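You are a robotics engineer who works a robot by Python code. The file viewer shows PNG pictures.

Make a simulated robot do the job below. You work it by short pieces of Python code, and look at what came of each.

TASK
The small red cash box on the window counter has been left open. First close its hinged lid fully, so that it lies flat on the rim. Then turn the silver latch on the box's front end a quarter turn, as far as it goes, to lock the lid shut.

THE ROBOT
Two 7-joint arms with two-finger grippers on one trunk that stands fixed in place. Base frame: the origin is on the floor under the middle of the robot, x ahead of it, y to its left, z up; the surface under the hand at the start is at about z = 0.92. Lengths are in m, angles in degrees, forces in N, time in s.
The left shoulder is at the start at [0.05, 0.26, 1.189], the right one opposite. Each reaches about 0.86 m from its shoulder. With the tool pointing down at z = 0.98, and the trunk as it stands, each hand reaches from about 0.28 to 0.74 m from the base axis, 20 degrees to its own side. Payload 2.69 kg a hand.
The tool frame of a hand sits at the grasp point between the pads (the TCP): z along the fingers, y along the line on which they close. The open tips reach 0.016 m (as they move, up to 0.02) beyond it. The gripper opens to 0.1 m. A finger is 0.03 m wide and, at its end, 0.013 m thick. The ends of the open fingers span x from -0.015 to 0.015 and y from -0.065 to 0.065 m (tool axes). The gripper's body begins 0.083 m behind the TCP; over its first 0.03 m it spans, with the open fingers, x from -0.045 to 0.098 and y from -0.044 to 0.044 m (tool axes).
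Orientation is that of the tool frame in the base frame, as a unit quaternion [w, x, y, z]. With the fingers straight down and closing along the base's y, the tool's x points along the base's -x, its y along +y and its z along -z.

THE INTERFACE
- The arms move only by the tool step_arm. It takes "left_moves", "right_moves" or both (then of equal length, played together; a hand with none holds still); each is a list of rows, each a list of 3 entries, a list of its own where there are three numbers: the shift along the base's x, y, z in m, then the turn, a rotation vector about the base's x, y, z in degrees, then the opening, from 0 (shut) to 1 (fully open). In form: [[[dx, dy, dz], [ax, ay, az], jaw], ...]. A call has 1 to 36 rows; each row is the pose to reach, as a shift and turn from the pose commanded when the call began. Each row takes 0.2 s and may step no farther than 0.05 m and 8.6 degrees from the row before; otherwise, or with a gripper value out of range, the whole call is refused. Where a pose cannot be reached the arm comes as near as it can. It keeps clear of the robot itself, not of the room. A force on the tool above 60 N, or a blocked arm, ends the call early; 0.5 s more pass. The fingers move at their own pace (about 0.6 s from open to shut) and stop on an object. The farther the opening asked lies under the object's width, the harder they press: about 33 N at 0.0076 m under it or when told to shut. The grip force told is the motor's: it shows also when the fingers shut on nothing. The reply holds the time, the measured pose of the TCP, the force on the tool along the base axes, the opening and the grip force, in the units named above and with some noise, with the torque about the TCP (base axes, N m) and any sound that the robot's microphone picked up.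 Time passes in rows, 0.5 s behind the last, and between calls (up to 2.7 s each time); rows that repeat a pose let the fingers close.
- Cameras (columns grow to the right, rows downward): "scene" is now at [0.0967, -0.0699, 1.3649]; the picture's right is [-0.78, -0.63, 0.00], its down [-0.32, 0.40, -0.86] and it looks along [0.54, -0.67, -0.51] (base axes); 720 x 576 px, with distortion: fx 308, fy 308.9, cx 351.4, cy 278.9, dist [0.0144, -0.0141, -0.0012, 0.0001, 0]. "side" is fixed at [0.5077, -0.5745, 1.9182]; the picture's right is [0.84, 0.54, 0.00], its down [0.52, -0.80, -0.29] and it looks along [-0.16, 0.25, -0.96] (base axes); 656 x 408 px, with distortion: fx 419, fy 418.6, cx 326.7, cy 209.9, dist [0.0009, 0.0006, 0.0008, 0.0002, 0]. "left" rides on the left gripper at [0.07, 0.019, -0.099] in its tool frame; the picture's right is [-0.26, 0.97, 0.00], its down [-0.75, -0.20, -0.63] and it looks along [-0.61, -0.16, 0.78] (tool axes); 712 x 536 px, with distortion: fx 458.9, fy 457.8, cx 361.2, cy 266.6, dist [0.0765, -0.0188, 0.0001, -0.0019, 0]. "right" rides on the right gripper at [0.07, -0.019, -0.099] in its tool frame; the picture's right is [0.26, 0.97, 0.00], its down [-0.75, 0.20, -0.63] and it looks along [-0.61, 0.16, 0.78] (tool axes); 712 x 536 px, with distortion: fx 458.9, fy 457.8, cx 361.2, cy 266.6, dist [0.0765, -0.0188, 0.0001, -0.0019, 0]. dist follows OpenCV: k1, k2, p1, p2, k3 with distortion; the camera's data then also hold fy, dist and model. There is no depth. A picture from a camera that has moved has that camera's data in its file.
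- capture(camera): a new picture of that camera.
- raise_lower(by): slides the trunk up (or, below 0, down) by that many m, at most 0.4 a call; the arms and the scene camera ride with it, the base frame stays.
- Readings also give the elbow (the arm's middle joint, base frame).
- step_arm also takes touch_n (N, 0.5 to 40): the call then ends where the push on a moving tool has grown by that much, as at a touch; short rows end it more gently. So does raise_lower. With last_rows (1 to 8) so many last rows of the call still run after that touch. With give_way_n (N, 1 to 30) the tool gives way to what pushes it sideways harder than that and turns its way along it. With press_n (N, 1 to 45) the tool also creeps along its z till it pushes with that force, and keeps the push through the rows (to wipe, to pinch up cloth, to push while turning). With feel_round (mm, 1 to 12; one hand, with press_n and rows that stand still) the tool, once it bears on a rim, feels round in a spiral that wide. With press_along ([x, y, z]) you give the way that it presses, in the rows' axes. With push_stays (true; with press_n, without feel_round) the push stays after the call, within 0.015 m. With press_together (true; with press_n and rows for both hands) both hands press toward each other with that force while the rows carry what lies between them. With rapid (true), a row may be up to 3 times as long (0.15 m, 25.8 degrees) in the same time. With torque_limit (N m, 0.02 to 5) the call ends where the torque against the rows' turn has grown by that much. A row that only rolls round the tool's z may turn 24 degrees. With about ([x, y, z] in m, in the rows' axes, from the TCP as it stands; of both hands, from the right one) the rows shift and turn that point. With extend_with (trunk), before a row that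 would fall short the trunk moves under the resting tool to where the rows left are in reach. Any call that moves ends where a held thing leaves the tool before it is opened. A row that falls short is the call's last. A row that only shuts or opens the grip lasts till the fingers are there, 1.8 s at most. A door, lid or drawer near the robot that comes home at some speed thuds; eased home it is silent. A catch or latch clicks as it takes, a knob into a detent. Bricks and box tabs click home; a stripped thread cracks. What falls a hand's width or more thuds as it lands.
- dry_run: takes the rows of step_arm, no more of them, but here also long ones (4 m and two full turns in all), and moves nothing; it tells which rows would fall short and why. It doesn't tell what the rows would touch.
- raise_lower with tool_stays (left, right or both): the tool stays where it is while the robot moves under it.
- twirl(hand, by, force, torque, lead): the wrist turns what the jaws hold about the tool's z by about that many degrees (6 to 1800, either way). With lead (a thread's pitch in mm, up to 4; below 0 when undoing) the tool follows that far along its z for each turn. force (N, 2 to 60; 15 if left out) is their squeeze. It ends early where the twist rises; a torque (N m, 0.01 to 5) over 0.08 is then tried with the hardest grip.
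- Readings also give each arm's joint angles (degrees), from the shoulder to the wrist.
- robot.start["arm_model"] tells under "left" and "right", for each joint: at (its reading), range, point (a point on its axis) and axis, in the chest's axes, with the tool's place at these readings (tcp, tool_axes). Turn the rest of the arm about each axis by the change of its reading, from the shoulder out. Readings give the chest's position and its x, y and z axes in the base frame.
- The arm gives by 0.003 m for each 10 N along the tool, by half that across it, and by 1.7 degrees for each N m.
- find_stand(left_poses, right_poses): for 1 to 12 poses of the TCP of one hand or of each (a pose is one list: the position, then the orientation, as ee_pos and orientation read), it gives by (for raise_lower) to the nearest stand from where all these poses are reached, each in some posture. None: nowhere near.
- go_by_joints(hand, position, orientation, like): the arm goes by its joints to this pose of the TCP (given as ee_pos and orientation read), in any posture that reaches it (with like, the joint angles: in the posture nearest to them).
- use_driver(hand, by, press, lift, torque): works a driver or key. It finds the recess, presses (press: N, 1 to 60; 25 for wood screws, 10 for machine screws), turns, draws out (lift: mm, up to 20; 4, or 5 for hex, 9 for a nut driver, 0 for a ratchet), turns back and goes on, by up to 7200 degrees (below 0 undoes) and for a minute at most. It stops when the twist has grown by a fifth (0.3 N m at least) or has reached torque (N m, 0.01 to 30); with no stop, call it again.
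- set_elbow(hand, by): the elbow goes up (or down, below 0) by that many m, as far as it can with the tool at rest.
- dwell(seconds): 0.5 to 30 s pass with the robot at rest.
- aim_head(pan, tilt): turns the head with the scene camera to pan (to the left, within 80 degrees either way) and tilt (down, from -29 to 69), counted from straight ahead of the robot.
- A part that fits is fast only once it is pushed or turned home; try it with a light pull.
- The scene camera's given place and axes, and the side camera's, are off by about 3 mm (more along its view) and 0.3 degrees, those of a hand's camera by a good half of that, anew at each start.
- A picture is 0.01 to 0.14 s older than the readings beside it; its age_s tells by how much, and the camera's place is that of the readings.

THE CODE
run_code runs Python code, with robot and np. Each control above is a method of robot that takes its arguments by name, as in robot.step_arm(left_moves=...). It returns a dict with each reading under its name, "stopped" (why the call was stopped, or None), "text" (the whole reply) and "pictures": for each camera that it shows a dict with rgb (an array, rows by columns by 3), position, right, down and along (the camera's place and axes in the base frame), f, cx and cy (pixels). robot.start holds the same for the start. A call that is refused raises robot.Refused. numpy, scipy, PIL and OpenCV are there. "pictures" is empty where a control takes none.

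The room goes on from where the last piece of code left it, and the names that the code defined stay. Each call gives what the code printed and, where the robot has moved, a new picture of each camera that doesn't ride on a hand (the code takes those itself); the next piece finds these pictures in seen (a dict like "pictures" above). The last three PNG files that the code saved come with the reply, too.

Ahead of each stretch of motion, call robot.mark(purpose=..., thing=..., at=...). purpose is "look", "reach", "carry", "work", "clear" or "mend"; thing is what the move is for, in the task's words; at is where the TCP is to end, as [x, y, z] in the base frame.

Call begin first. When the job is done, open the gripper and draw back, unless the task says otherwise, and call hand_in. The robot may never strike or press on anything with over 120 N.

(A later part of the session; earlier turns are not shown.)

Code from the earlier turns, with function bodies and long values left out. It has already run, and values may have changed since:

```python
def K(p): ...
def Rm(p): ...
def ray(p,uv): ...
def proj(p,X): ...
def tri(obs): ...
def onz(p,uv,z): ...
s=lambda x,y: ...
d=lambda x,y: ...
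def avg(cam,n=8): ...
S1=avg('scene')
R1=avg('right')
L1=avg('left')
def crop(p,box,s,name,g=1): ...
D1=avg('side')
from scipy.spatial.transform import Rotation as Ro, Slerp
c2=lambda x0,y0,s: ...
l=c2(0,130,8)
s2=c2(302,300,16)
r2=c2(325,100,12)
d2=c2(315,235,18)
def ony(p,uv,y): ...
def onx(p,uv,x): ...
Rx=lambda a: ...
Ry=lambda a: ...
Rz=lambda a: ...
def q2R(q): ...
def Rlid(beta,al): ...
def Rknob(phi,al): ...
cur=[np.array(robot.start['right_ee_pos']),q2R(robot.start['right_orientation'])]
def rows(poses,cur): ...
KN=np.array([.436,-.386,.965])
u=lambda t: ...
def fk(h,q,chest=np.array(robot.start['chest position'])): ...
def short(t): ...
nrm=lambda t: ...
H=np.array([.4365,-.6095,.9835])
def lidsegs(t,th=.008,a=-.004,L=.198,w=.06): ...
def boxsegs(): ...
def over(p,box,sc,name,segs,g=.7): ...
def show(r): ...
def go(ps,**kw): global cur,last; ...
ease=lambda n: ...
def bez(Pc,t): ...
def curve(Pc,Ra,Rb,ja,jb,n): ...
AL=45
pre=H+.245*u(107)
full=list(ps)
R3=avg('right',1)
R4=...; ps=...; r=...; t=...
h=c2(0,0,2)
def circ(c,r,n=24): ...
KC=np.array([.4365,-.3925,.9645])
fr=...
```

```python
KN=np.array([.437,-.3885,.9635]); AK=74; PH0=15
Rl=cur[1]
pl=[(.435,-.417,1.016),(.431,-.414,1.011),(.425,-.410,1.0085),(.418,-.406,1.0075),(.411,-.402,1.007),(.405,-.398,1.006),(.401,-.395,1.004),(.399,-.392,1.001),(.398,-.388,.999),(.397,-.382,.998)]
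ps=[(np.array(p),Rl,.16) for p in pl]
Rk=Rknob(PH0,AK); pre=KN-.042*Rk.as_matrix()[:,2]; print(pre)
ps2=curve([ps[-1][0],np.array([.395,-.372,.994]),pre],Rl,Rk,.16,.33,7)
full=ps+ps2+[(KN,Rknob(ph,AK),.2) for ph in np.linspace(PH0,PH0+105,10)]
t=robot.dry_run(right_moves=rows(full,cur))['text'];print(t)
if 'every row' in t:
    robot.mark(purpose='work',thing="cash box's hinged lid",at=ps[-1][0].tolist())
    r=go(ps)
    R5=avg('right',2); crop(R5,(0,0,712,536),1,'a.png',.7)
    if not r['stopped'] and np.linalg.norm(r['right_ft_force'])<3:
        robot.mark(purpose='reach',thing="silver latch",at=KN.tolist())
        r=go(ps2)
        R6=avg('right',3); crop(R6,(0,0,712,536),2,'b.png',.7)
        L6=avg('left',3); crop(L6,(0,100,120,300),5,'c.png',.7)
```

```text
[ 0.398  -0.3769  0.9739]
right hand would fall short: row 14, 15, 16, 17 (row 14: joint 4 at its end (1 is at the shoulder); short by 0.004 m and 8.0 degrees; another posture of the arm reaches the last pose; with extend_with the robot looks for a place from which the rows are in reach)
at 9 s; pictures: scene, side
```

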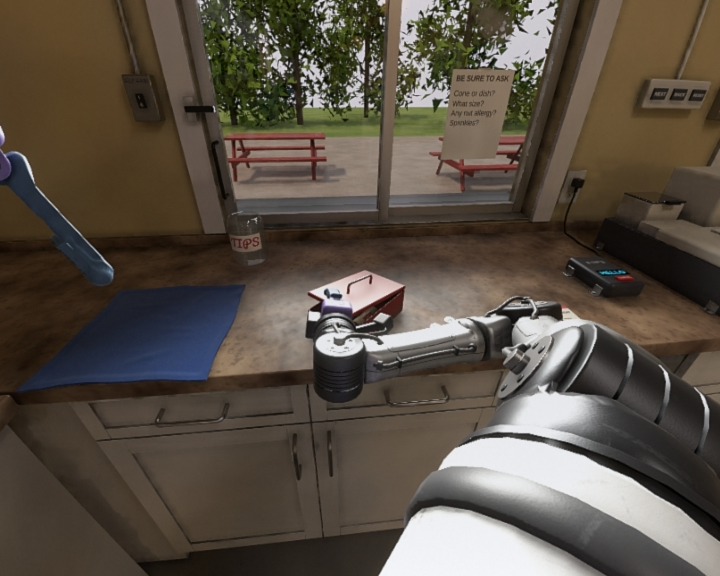

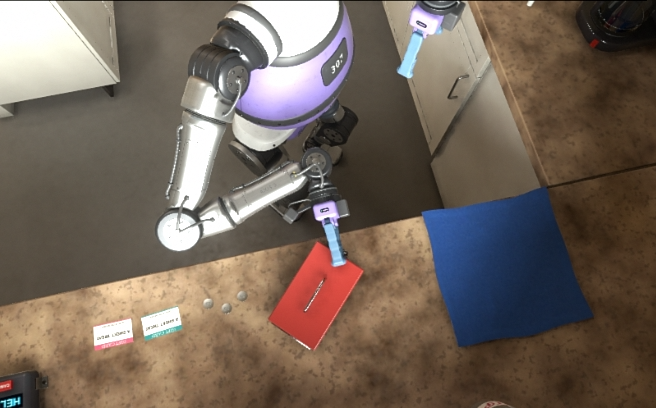

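```python
KC=np.array([.437,-.3945,.9635])
def fpts(j):
    g=j*.05;o=[]
    for sy in (-1,1):
        for z in np.linspace(-.06,.019,28):
            w=.015 if z>-.005 else .013
            yi=g+(0 if z>-.02 else .004); yo=g+.013+max(0,.01-z)*.25
            for x in np.linspace(-w,w,9):
                for y in np.linspace(yi,yo,5): o.append((x,sy*y,z))
    for x in np.linspace(-.045,.098,15):
        for y in np.linspace(-.044,.044,9):
            for z in (-.083,-.113): o.append((x,y,z))
    return np.array(o)
def dbox(X,lo,hi):
    q=np.maximum(np.array(lo)-X,X-np.array(hi)); return (np.linalg.norm(np.maximum(q,0),axis=1)+np.minimum(q.max(1),0)).min()
def clr(p,R,j):
    X=p+R.apply(fpts(j))
    q=np.c_[np.hypot(X[:,0]-KC[0],X[:,2]-KC[2])-.0107,X[:,1]+.390]
    dk=(np.linalg.norm(np.maximum(q,0),axis=1)+np.minimum(q.max(1),0)).min()
    w=p-.205*R.as_matrix()[:,2]
    return np.round(1000*np.array([dk,dbox(X,(.378,-.61,.92),(.496,-.412,.981)),dbox(X,(.378,-.61,.981),(.496,-.412,.99)),dbox(X,(.404,-.412,.958),(.442,-.407,.969)),X[:,2].min()-.922,np.linalg.norm(w-[.05,-.26,1.189])]),1)
print('now',clr(cur[0],cur[1],.16)); 
for p in ps2: print(clr(*p))
PH0=12;AK=72
Rk=Rknob(PH0,AK)
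sl=Slerp([0,1],Ro.concatenate([Rl,Rk]))
ps2=[(np.array(p),sl(f),j) for p,f,j in [((.398,-.376,.996),.04,.19),((.400,-.371,.991),.12,.23),((.403,-.368,.984),.27,.27),((.408,-.367,.976),.46,.31),((.414,-.369,.970),.67,.33),((.420,-.372,.9675),.87,.33),((.423,-.375,.9665),1,.33)]]
print()
for p in ps+ps2+[(KN,Rk,.33)]+[(KN,Rknob(ph,AK),.214) for ph in np.linspace(PH0,PH0+100,6)]: print(p[0],clr(*p))
full=ps+ps2+[(KN,Rknob(ph,AK),.2) for ph in np.linspace(PH0,PH0+105,10)]
print(robot.dry_run(right_moves=rows(full,cur))['text'])
```

```text
now [ 19.7  12.8   3.8  25.4  53.3 274.6]
[ 15.7  10.8  10.7  10.   32.  248.7]
[ 17.3  13.1  12.8  11.   33.9 242.2]
[ 18.5  15.2  13.8  11.6  35.7 236.2]
[ 18.4  16.4  14.4  11.5  35.3 232.4]
[ 17.6  16.6  14.7  11.6  29.  231.8]
[ 17.6  16.1  15.2  11.1  22.1 233.4]
[ 18.2  15.4  15.4  11.   17.7 235.4]

[ 0.435 -0.417  1.016] [ 15.1   8.3  -0.7  21.   48.8 275.3]
[ 0.431 -0.414  1.011] [ 10.3   3.3  -4.5  16.3  43.8 274.1]
[ 0.425  -0.41    1.0085] [  9.4   0.8  -4.4  13.8  41.3 270.1]
[ 0.418  -0.406   1.0075] [ 10.2  -0.2  -4.4  12.8  40.3 264.6]
[ 0.411 -0.402  1.007] [ 11.6  -0.7  -3.7  12.7  39.8 258.9]
[ 0.405 -0.398  1.006] [ 12.2  -1.7  -4.5  10.8  38.8 254.5]
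[ 0.401 -0.395  1.004] [ 12.2  -0.6  -3.1   8.3  36.8 252.4]
[ 0.399 -0.392  1.001] [ 11.    0.8  -1.    5.7  33.8 252.5]
[ 0.398 -0.388  0.999] [ 11.3   4.    3.    4.8  31.8 253.1]
[ 0.397 -0.382  0.998] [ 14.6   9.5   9.    8.9  30.8 253.2]
[ 0.398 -0.376  0.996] [ 16.8  15.4  13.6  13.4  29.5 253.7]
[ 0.4   -0.371  0.991] [ 17.6  20.7  16.3  16.5  26.  255. ]
[ 0.403 -0.368  0.984] [ 16.   21.2  18.3  18.9  22.1 255.3]
[ 0.408 -0.367  0.976] [ 13.   20.8  19.2  20.1  18.5 257. ]
[ 0.414 -0.369  0.97 ] [  9.7  19.6  18.7  19.6  12.5 259.1]
[ 0.42   -0.372   0.9675] [  6.2  18.5  18.1  17.7  10.4 261.1]
[ 0.423  -0.375   0.9665] [  5.8  16.9  16.9  15.8   9.6 262.7]
[ 0.437  -0.3885  0.9635] [  5.8   3.4   3.4  10.2   6.6 277.5]
[ 0.437  -0.3885  0.9635] [  0.    3.4   3.4   4.6  12.  277.5]
[ 0.437  -0.3885  0.9635] [  0.    3.4   5.2   4.    9.4 261.4]
[ 0.437  -0.3885  0.9635] [  0.    3.4   8.1   3.    9.  284. ]
[ 0.437  -0.3885  0.9635] [  0.    3.4  10.3   2.   12.6 335.6]
[ 0.437  -0.3885  0.9635] [  0.    3.4  13.1   1.1  18.  400.3]
[ 0.437  -0.3885  0.9635] [  0.    3.4   9.9  -1.6  11.6 466.8]
every row is in reach
at 9 s; pictures: scene, side
```

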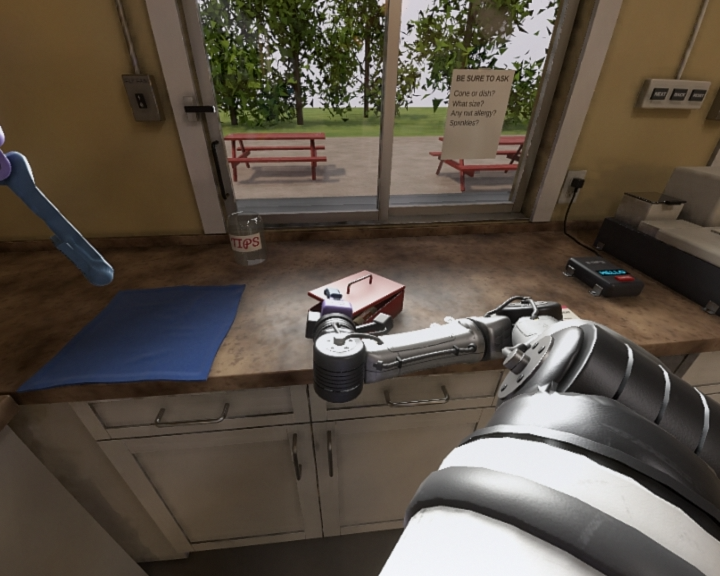

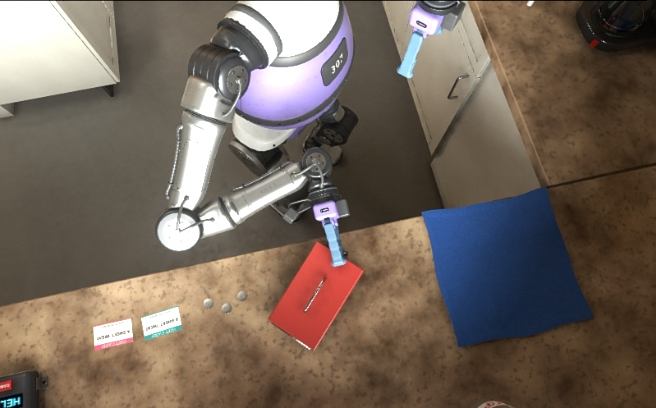

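```python
pl=[(.435,-.417,1.016),(.431,-.414,1.0115),(.425,-.410,1.0095),(.418,-.406,1.009),(.411,-.402,1.0087),(.405,-.398,1.008),(.401,-.395,1.006),(.399,-.392,1.0025),(.398,-.388,1.0),(.397,-.382,.998)]
ps=[(np.array(p),Rl,.16) for p in pl]
robot.mark(purpose='work',thing="cash box's hinged lid",at=ps[-1][0].tolist())
r=go(ps)
R5=avg('right',2); crop(R5,(0,0,712,536),1,'a.png',.7)
if not r['stopped'] and np.linalg.norm(r['right_ft_force'])<3:
    robot.mark(purpose='reach',thing="silver latch",at=KN.tolist())
    r=go(ps2)
    R6=avg('right',3); over(R6,(0,0,712,536),2,'b.png',circ(KC,.0107))
    L6=avg('left',3); crop(L6,(0,100,120,300),5,'c.png',.7)
```

```text
stopped: None
time: 11.9
right_ee_pos: [0.3976, -0.3805, 0.9997]
right_orientation: [0.306, -0.231, 0.736, -0.558]
right_ft_force: [0.3, -0.3, -0.6]
right_torque: [0.01, 0.04, -0.01]
right_gripper_width: 0.0162
right_finger_force: 0.1
right_joint angles: [15.0, 57.2, -48.3, 141.5, -33.4, -111.6, 7.1]
right_elbow: [0.1145, -0.5283, 1.0068]
right joints allow a turn about the tool's z of: [210.0, -180.0]
trunk travel left (down, up): [-0.247, 0.076]
chest position: [-0.001, 0.0009, 1.1888]
heard: thud
stopped: None
time: 13.8
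right_ee_pos: [0.4233, -0.3747, 0.9659]
right_orientation: [0.355, -0.473, 0.612, -0.525]
right_ft_force: [-0.6, 0.5, 0.0]
right_torque: [0.0, 0.01, -0.01]
right_gripper_width: 0.0341
right_finger_force: 0.1
right_joint angles: [8.4, 76.3, -50.8, 139.4, -33.2, -78.1, 8.7]
right_elbow: [0.0759, -0.5759, 1.1002]
right joints allow a turn about the tool's z of: [250.0, -180.0]
trunk travel left (down, up): [-0.247, 0.076]
chest position: [-0.0003, -0.0008, 1.189]
at 14 s; pictures: scene, side, a.png, b.png, c.png
```

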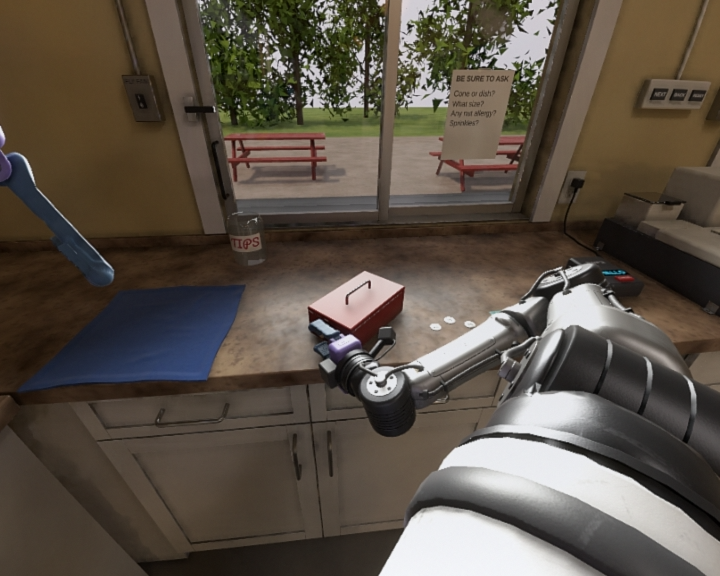

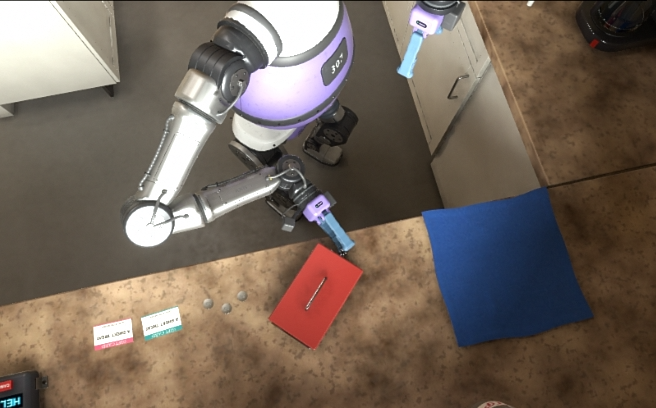

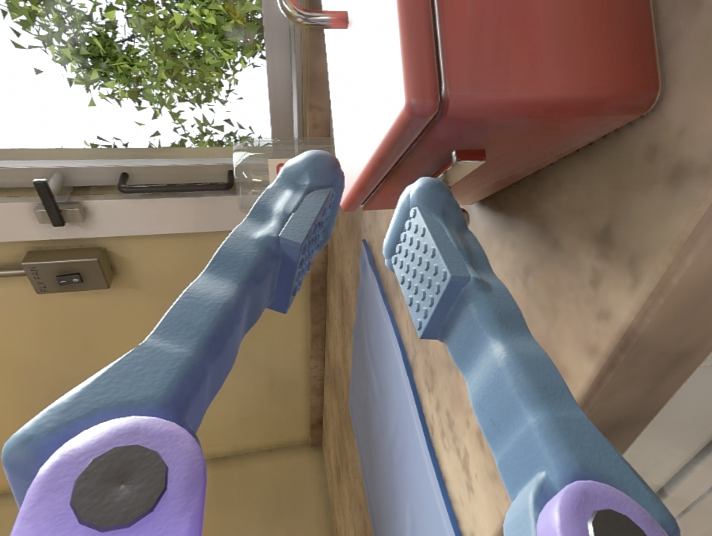

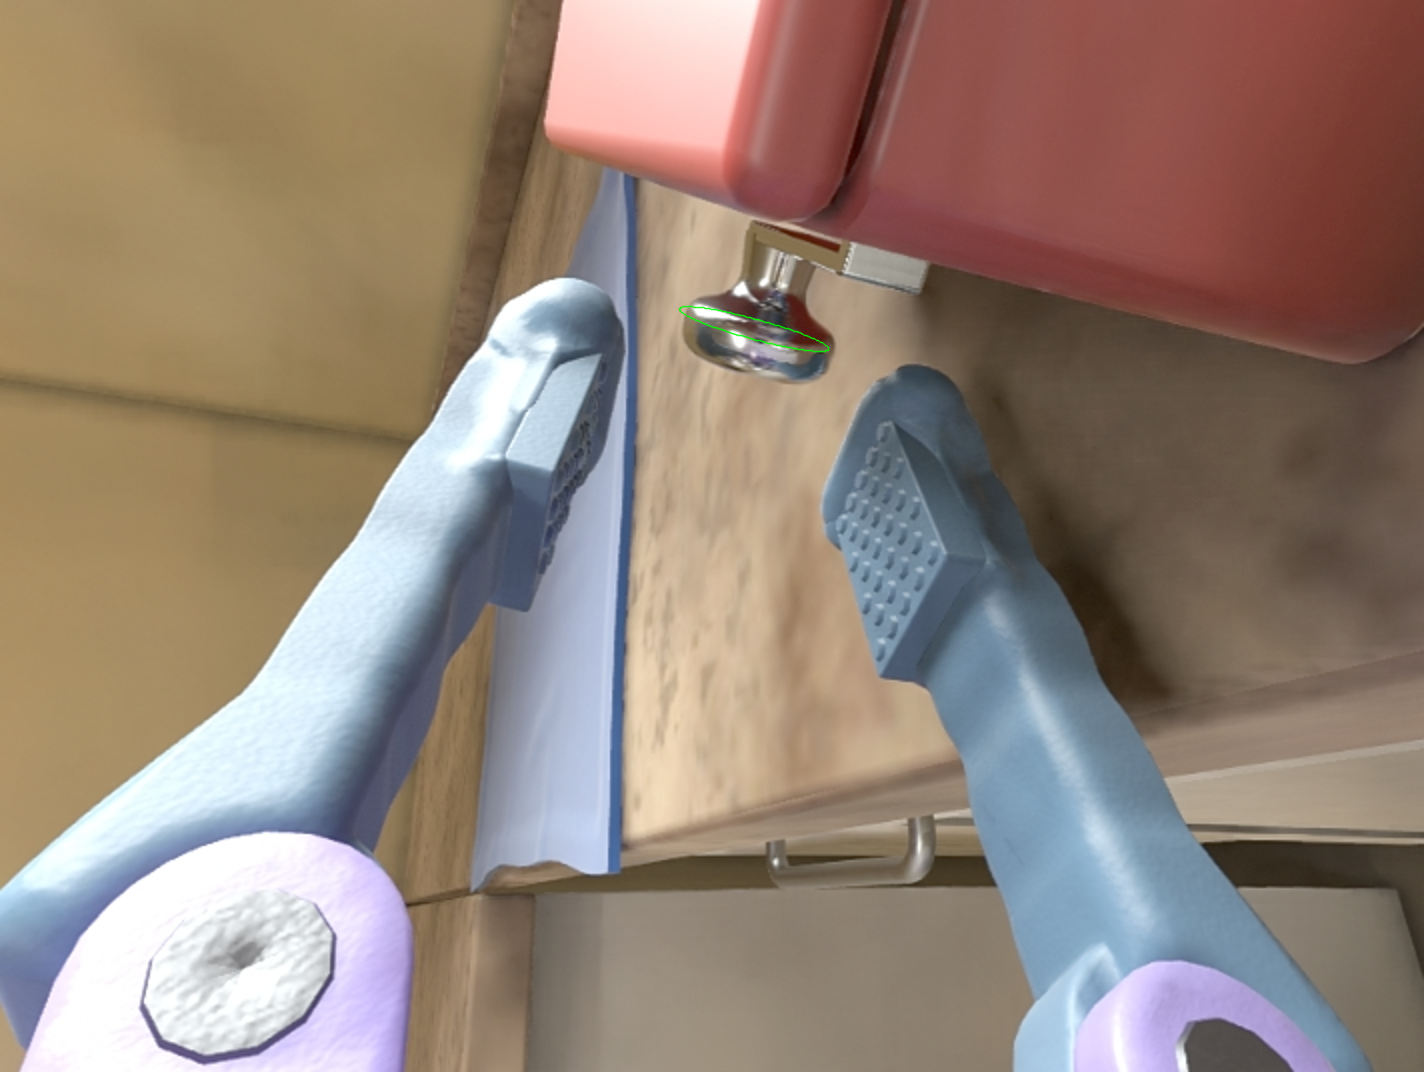

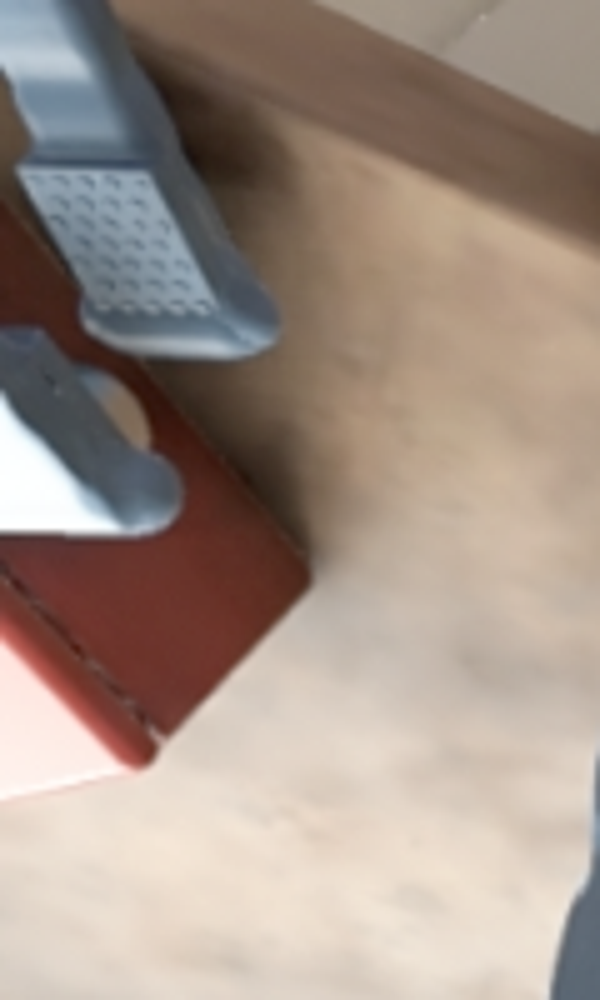

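```python
o6=(R6,h(757.5,336));o4=(R4,h(1144.5,636.5));o1=(R1,r2(538,632))
print(tri([o6,o4]),tri([o6,o4,o1]),tri([o6,o4,o1,(L1,l(142,438)),(S1,s2(315,512)),(D1,d2(530,305))]),sep='\n')
KN=np.array([.4368,-.3880,.9632])
robot.mark(purpose='reach',thing="silver latch",at=KN.tolist())
ps=curve([cur[0],KN],Rk,Rk,.33,.33,3)+[(KN,Rk,.27),(KN,Rk,.21),(KN,Rk,.13),(KN,Rk,.13)]
r=go(ps)
R7=avg('right',3); over(R7,(0,0,712,536),2,'b.png',circ(KC,.0107))
L7=avg('left',3); crop(L7,(0,100,120,300),5,'c.png',.7)
```

```text
(array([ 0.4364, -0.3942,  0.9631]), [array([ 0.1, -2.1]), array([0.9, 2. ])])
(array([ 0.438 , -0.3937,  0.9623]), [array([ 0.3, -0.9]), array([-0.1,  3.4]), array([-0.7, -0.3])])
(array([ 0.436 , -0.3929,  0.9636]), [array([-2.4,  2.6]), array([0.7, 7. ]), array([ 0.7, -1.4]), array([-1. ,  3.4]), array([-0.2,  1.1]), array([-0.8,  1.1])])
stopped: None
time: 16.4
right_ee_pos: [0.4367, -0.3888, 0.9632]
right_orientation: [0.354, -0.473, 0.613, -0.525]
right_ft_force: [1.2, -1.1, -0.1]
right_mean force: [-0.13, -0.3, -0.08]
right_torque: [0.06, 0.04, -0.01]
right_gripper_width: 0.0156
right_finger_force: 7.2
right_joint angles: [9.2, 77.2, -49.8, 136.7, -31.5, -75.0, 10.0]
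right_elbow: [0.0756, -0.5766, 1.1042]
right joints allow a turn about the tool's z of: [260.0, -180.0]
trunk travel left (down, up): [-0.247, 0.076]
chest position: [0.0001, -0.0013, 1.189]
at 16 s; pictures: scene, side, b.png, c.png
```

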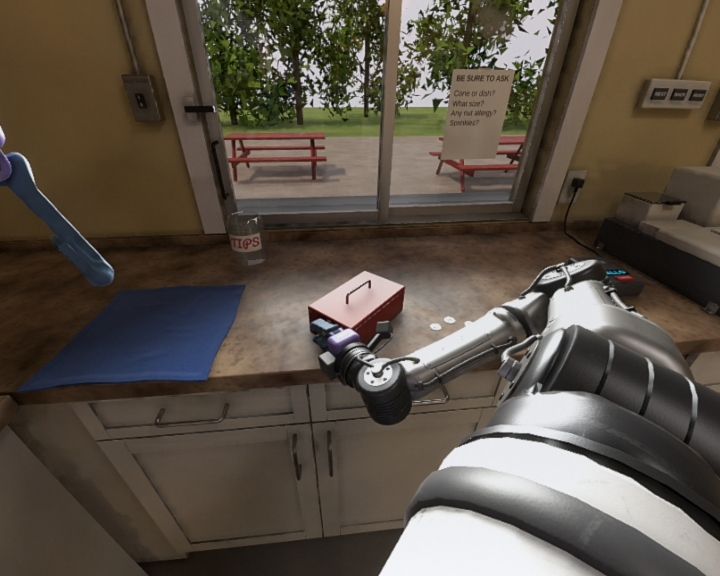

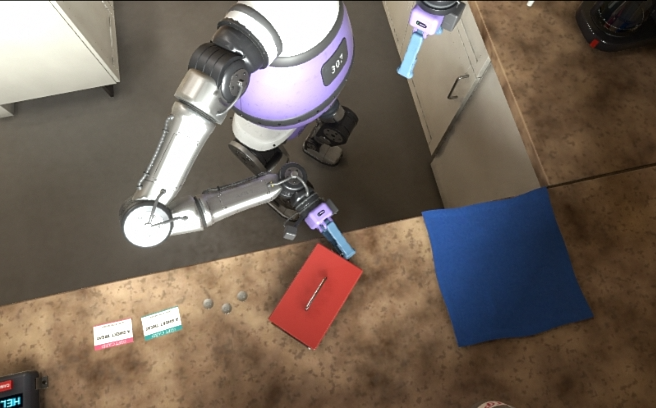

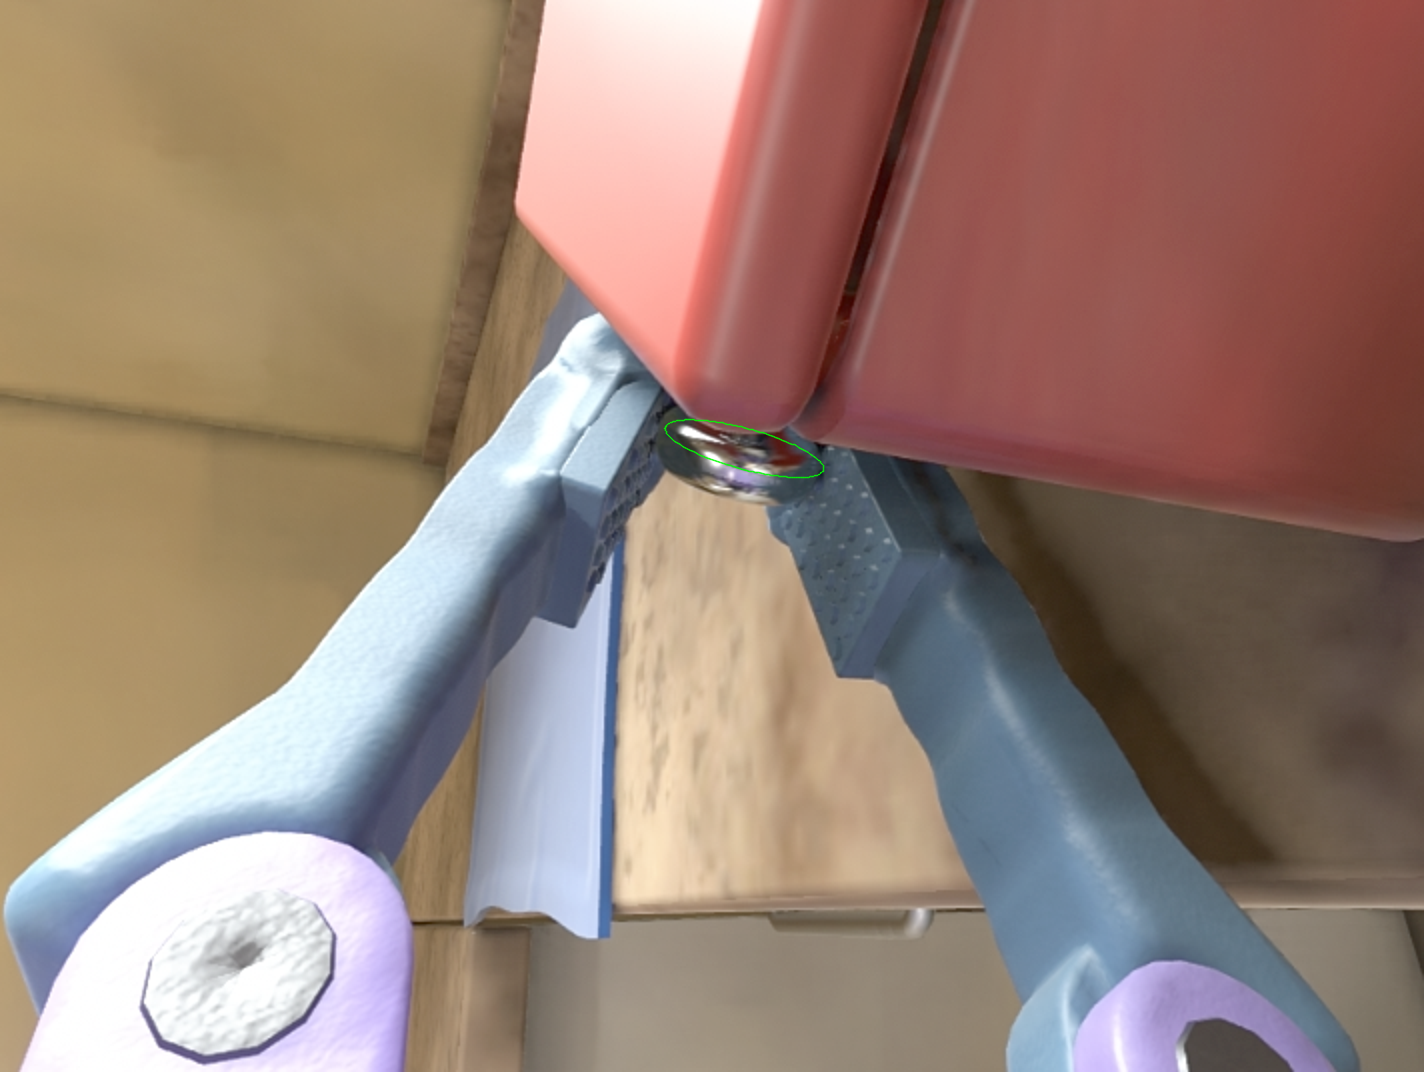

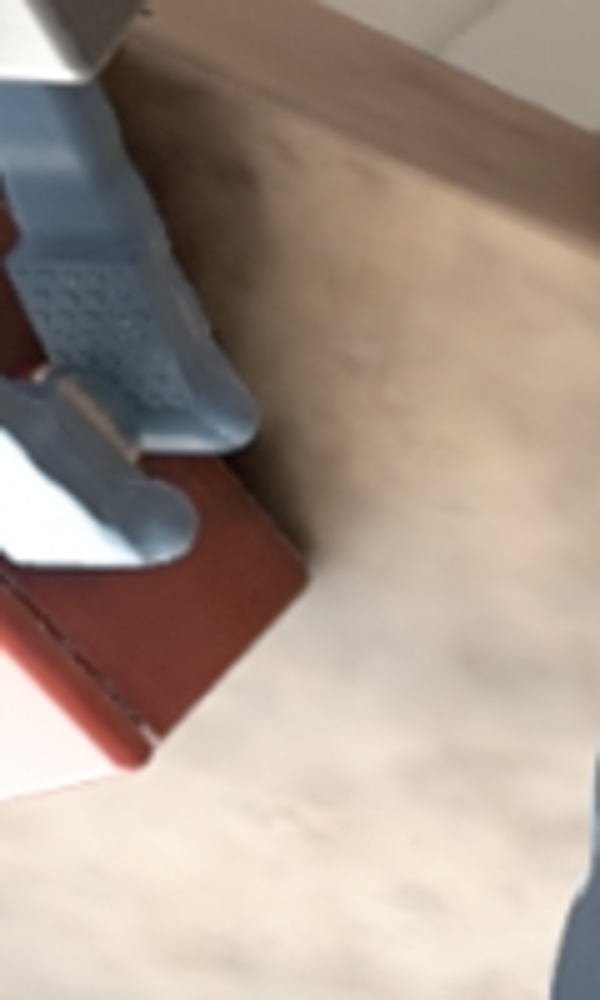

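```python
angs=[0.5,2,4.5,8]+list(np.arange(12,81,4.))+[83,85.5,87.5,89.5,91,92.5,94,95.5]
ps=[(KN,Rknob(PH0+a,AK),.095) for a in angs]
t=robot.dry_run(right_moves=rows(ps,cur))['text'];print(len(ps),t)
if 'every row' in t:
    robot.mark(purpose='work',thing="silver latch",at=KN.tolist())
    r=go(ps,torque_limit=.25)
    print('turned',(q2R(r['right_orientation'])*Rk.inv()).as_rotvec(degrees=True))
    R8=avg('right',3); over(R8,(0,0,712,536),2,'b.png',circ(KC,.0107))
    L8=avg('left',3); crop(L8,(0,100,120,300),5,'c.png',.7)
    S8=avg('scene',5); crop(S8,(290,260,420,370),8,'a.png',.6)
```

```text
30 every row is in reach
stopped: None
time: 22.8
right_ee_pos: [0.4375, -0.3873, 0.9637]
right_orientation: [0.216, 0.705, -0.675, 0.002]
right_ft_force: [-0.1, 0.6, -0.2]
right_torque: [-0.01, 0.03, -0.01]
right_gripper_width: 0.0148
right_finger_force: 19.3
right_joint angles: [77.9, 56.5, -80.6, 99.1, 81.0, -115.2, -51.1]
right_elbow: [0.2468, -0.5254, 1.1519]
right joints allow a turn about the tool's z of: [220.0, -120.0]
trunk travel left (down, up): [-0.247, 0.076]
chest position: [0.0, -0.001, 1.1889]
turned [ 0.2609 95.5816 -0.2405]
at 23 s; pictures: scene, side, b.png, c.png, a.png
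```

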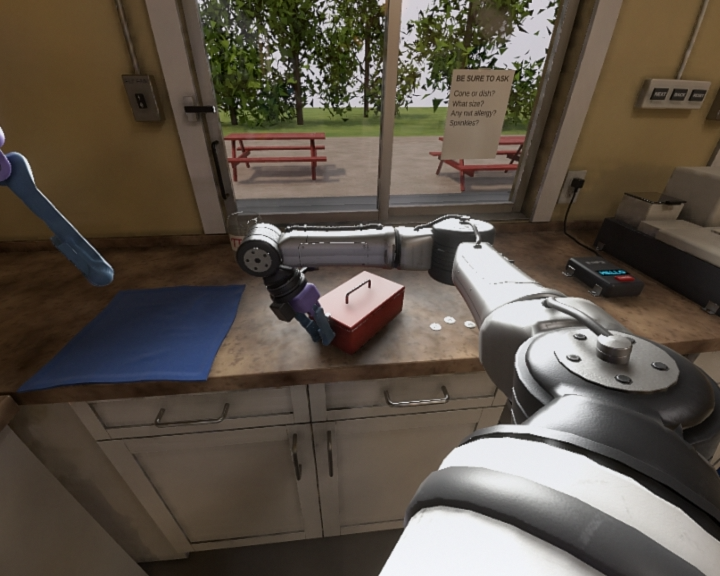

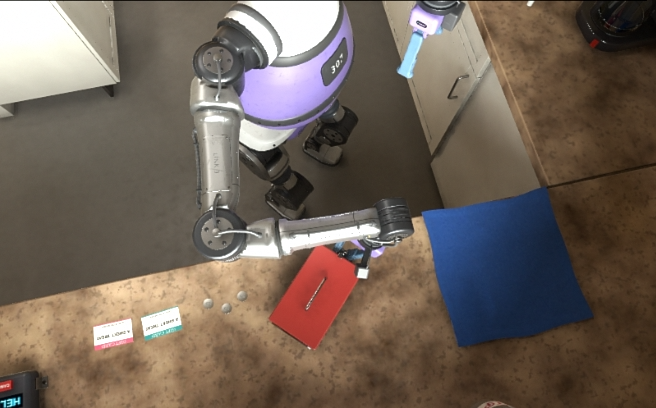

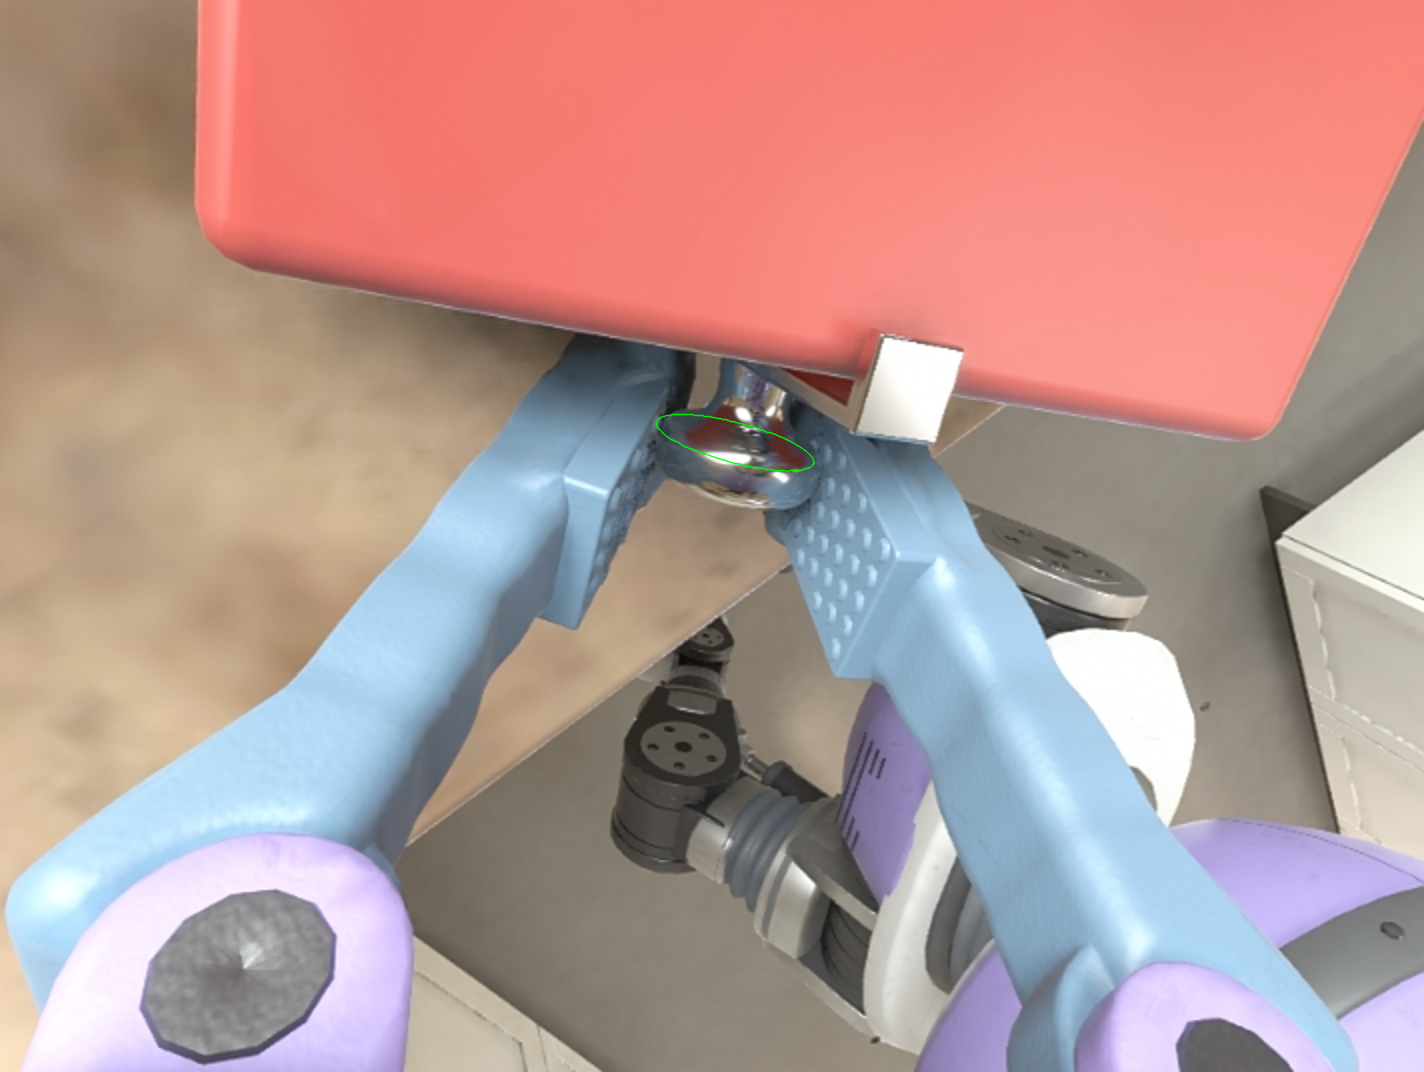

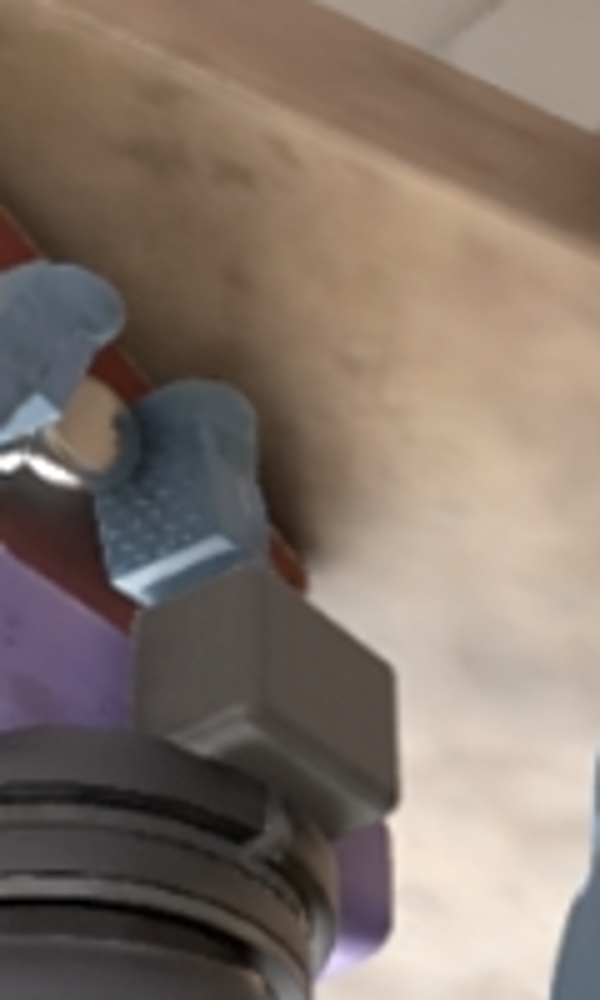

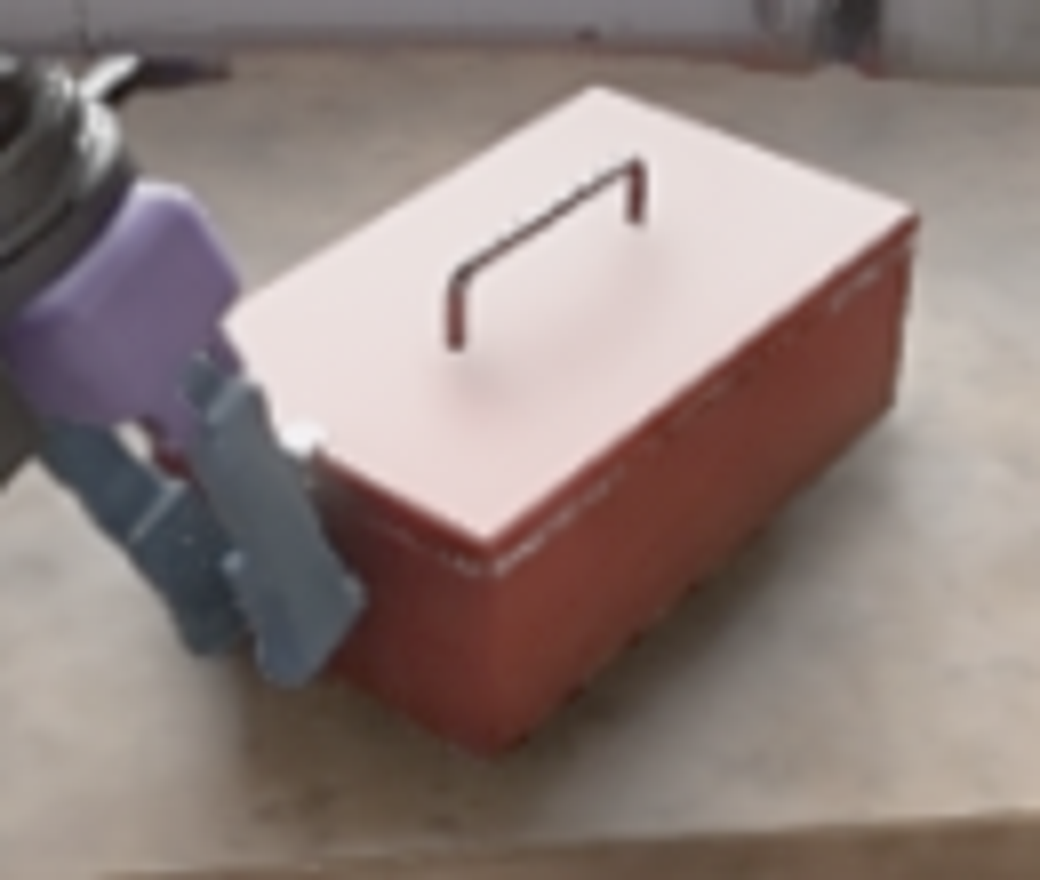

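```python
def latch(p,cs,kn,lidc):
    k=onz(p,h(*kn),.9633); print('knob',k)
    for z in (.994,.9955,.997):
        C=np.array([onz(p,h(*c),z) for c in cs]); m=C.mean(0)
        print(z,m,'w',np.linalg.norm(C[0]-C[1]),'angle',np.degrees(np.arctan2(m[2]-k[2],k[0]-m[0])))
    print('lid',[onz(p,h(*c),.986) for c in lidc])
latch(R8,[(882,336),(962,349),(935,441),(858,431)],(737,458),[(197,200),(1290,400)])
print((q2R(last['right_orientation'])).as_matrix())
for e in (100,105,110,115,120):
    print(e,short(robot.dry_run(right_moves=rows([(KN,Rknob(PH0+a,AK),.095) for a in np.linspace(96,e,8)],cur))['text']))
crop(R8,(320,150,500,270),7,'a.png',1)
```

```text
knob [ 0.436  -0.3921  0.9633]
0.994 [ 0.435  -0.4105  0.994 ] w 0.009444232620879437 angle 88.24726474329557
0.9955 [ 0.4361 -0.4108  0.9955] w 0.00925509578601533 angle 90.27987463379743
0.997 [ 0.4372 -0.4111  0.997 ] w 0.00906595895115128 angle 92.1310592925534
lid [array([ 0.4963, -0.4134,  0.986 ]), array([ 0.3708, -0.4161,  0.986 ])]
[[ 0.0881 -0.9533 -0.289 ]
 [-0.9515  0.0053 -0.3075]
 [ 0.2946  0.3021 -0.9066]]
100 every row is in reach
105 every row is in reach
110 every row is in reach
115 every row is in reach
120 every row is in reach
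at 23 s; pictures: scene, side, a.png
```

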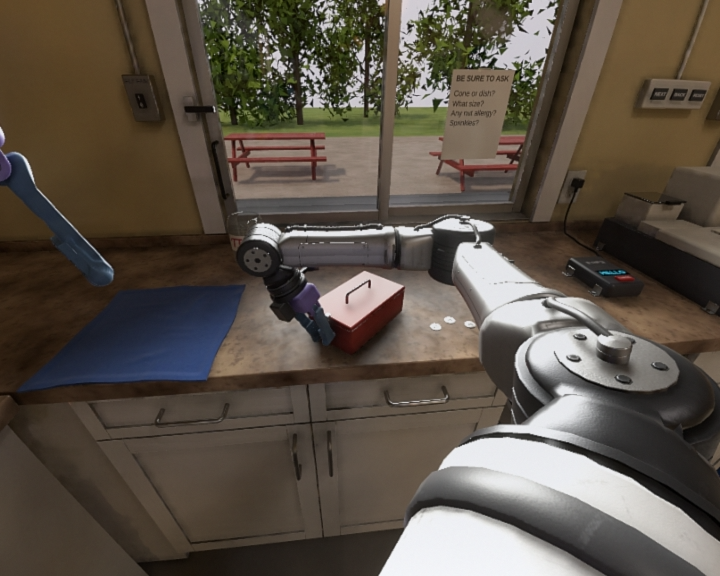

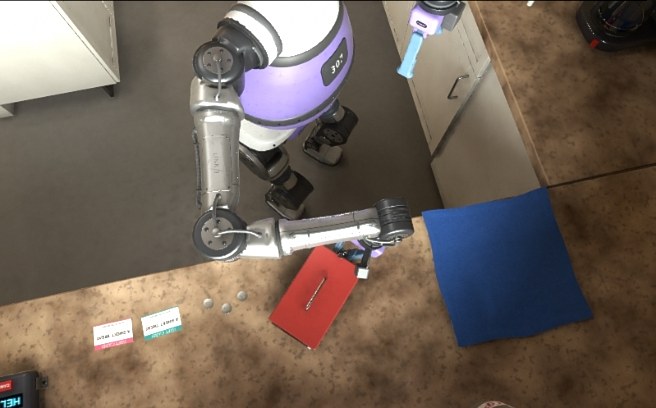

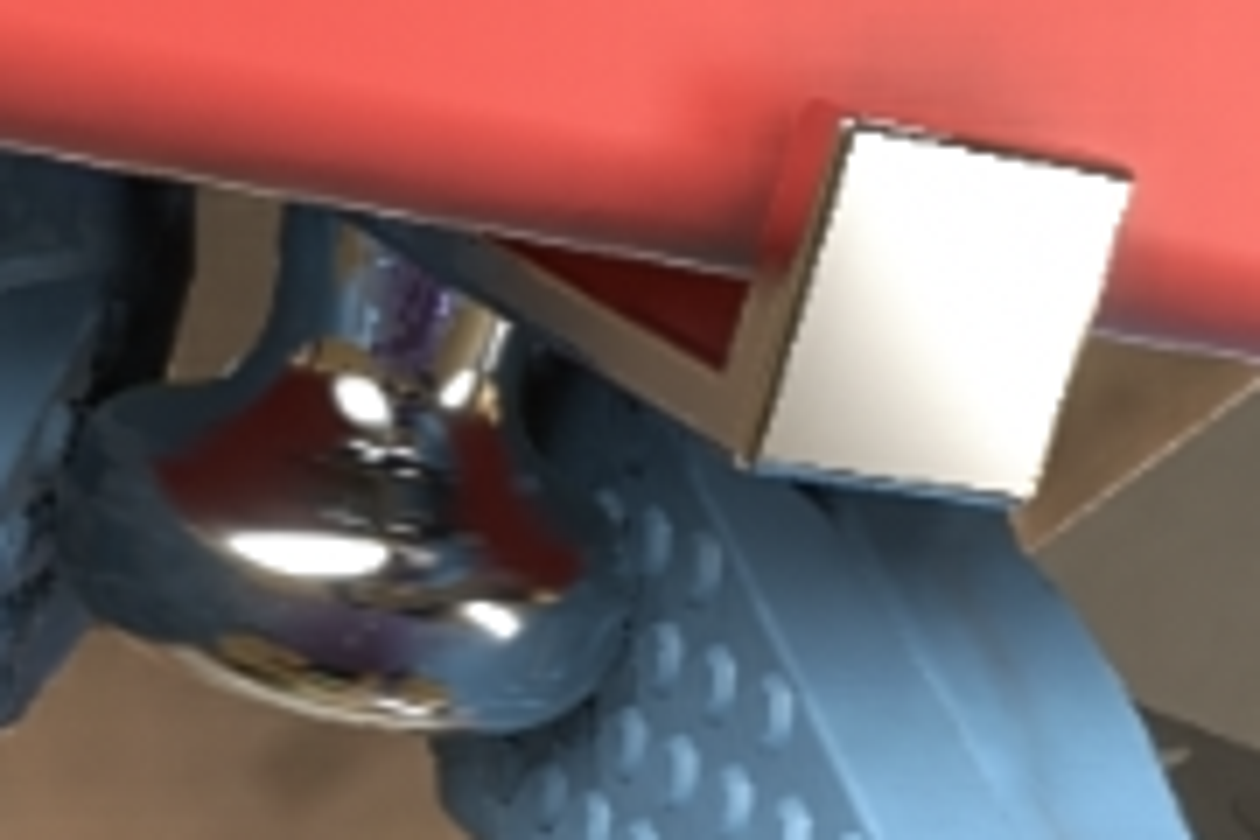

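```python
robot.mark(purpose='work',thing="silver latch",at=KN.tolist())
r=go([(KN,Rknob(PH0+a,AK),.095) for a in (97,98.5,100,101.5,103)],torque_limit=.15)
print('turned',(q2R(r['right_orientation'])*Rk.inv()).as_rotvec(degrees=True))
R9=avg('right',3); over(R9,(0,0,712,536),2,'b.png',circ(KC,.0107))
S9=avg('scene',5); crop(S9,(290,260,420,370),8,'a.png',.6)
C8=np.array([onz(R8,h(*c),.9955) for c in [(882,336),(962,349),(935,441),(858,431)]])
print((proj(R9,C8)+.5)*2-.5)
```

```text
stopped: None
time: 25.0
right_ee_pos: [0.4359, -0.3888, 0.9651]
right_orientation: [0.258, 0.704, -0.66, -0.044]
right_ft_force: [0.9, -1.5, -5.1]
right_torque: [0.02, -0.01, -0.04]
right_gripper_width: 0.0143
right_finger_force: 17.1
right_joint angles: [84.2, 53.6, -90.5, 93.2, 87.6, -115.3, -53.7]
right_elbow: [0.261, -0.5157, 1.1714]
right joints allow a turn about the tool's z of: [220.0, -110.0]
trunk travel left (down, up): [-0.247, 0.076]
chest position: [-0.0002, -0.0007, 1.1923]
turned [  0.3671 102.9264  -0.1559]
[[920.6774 360.3738]
 [989.878  368.7205]
 [962.2387 457.3105]
 [895.2598 452.4743]]
at 25 s; pictures: scene, side, b.png, a.png
```

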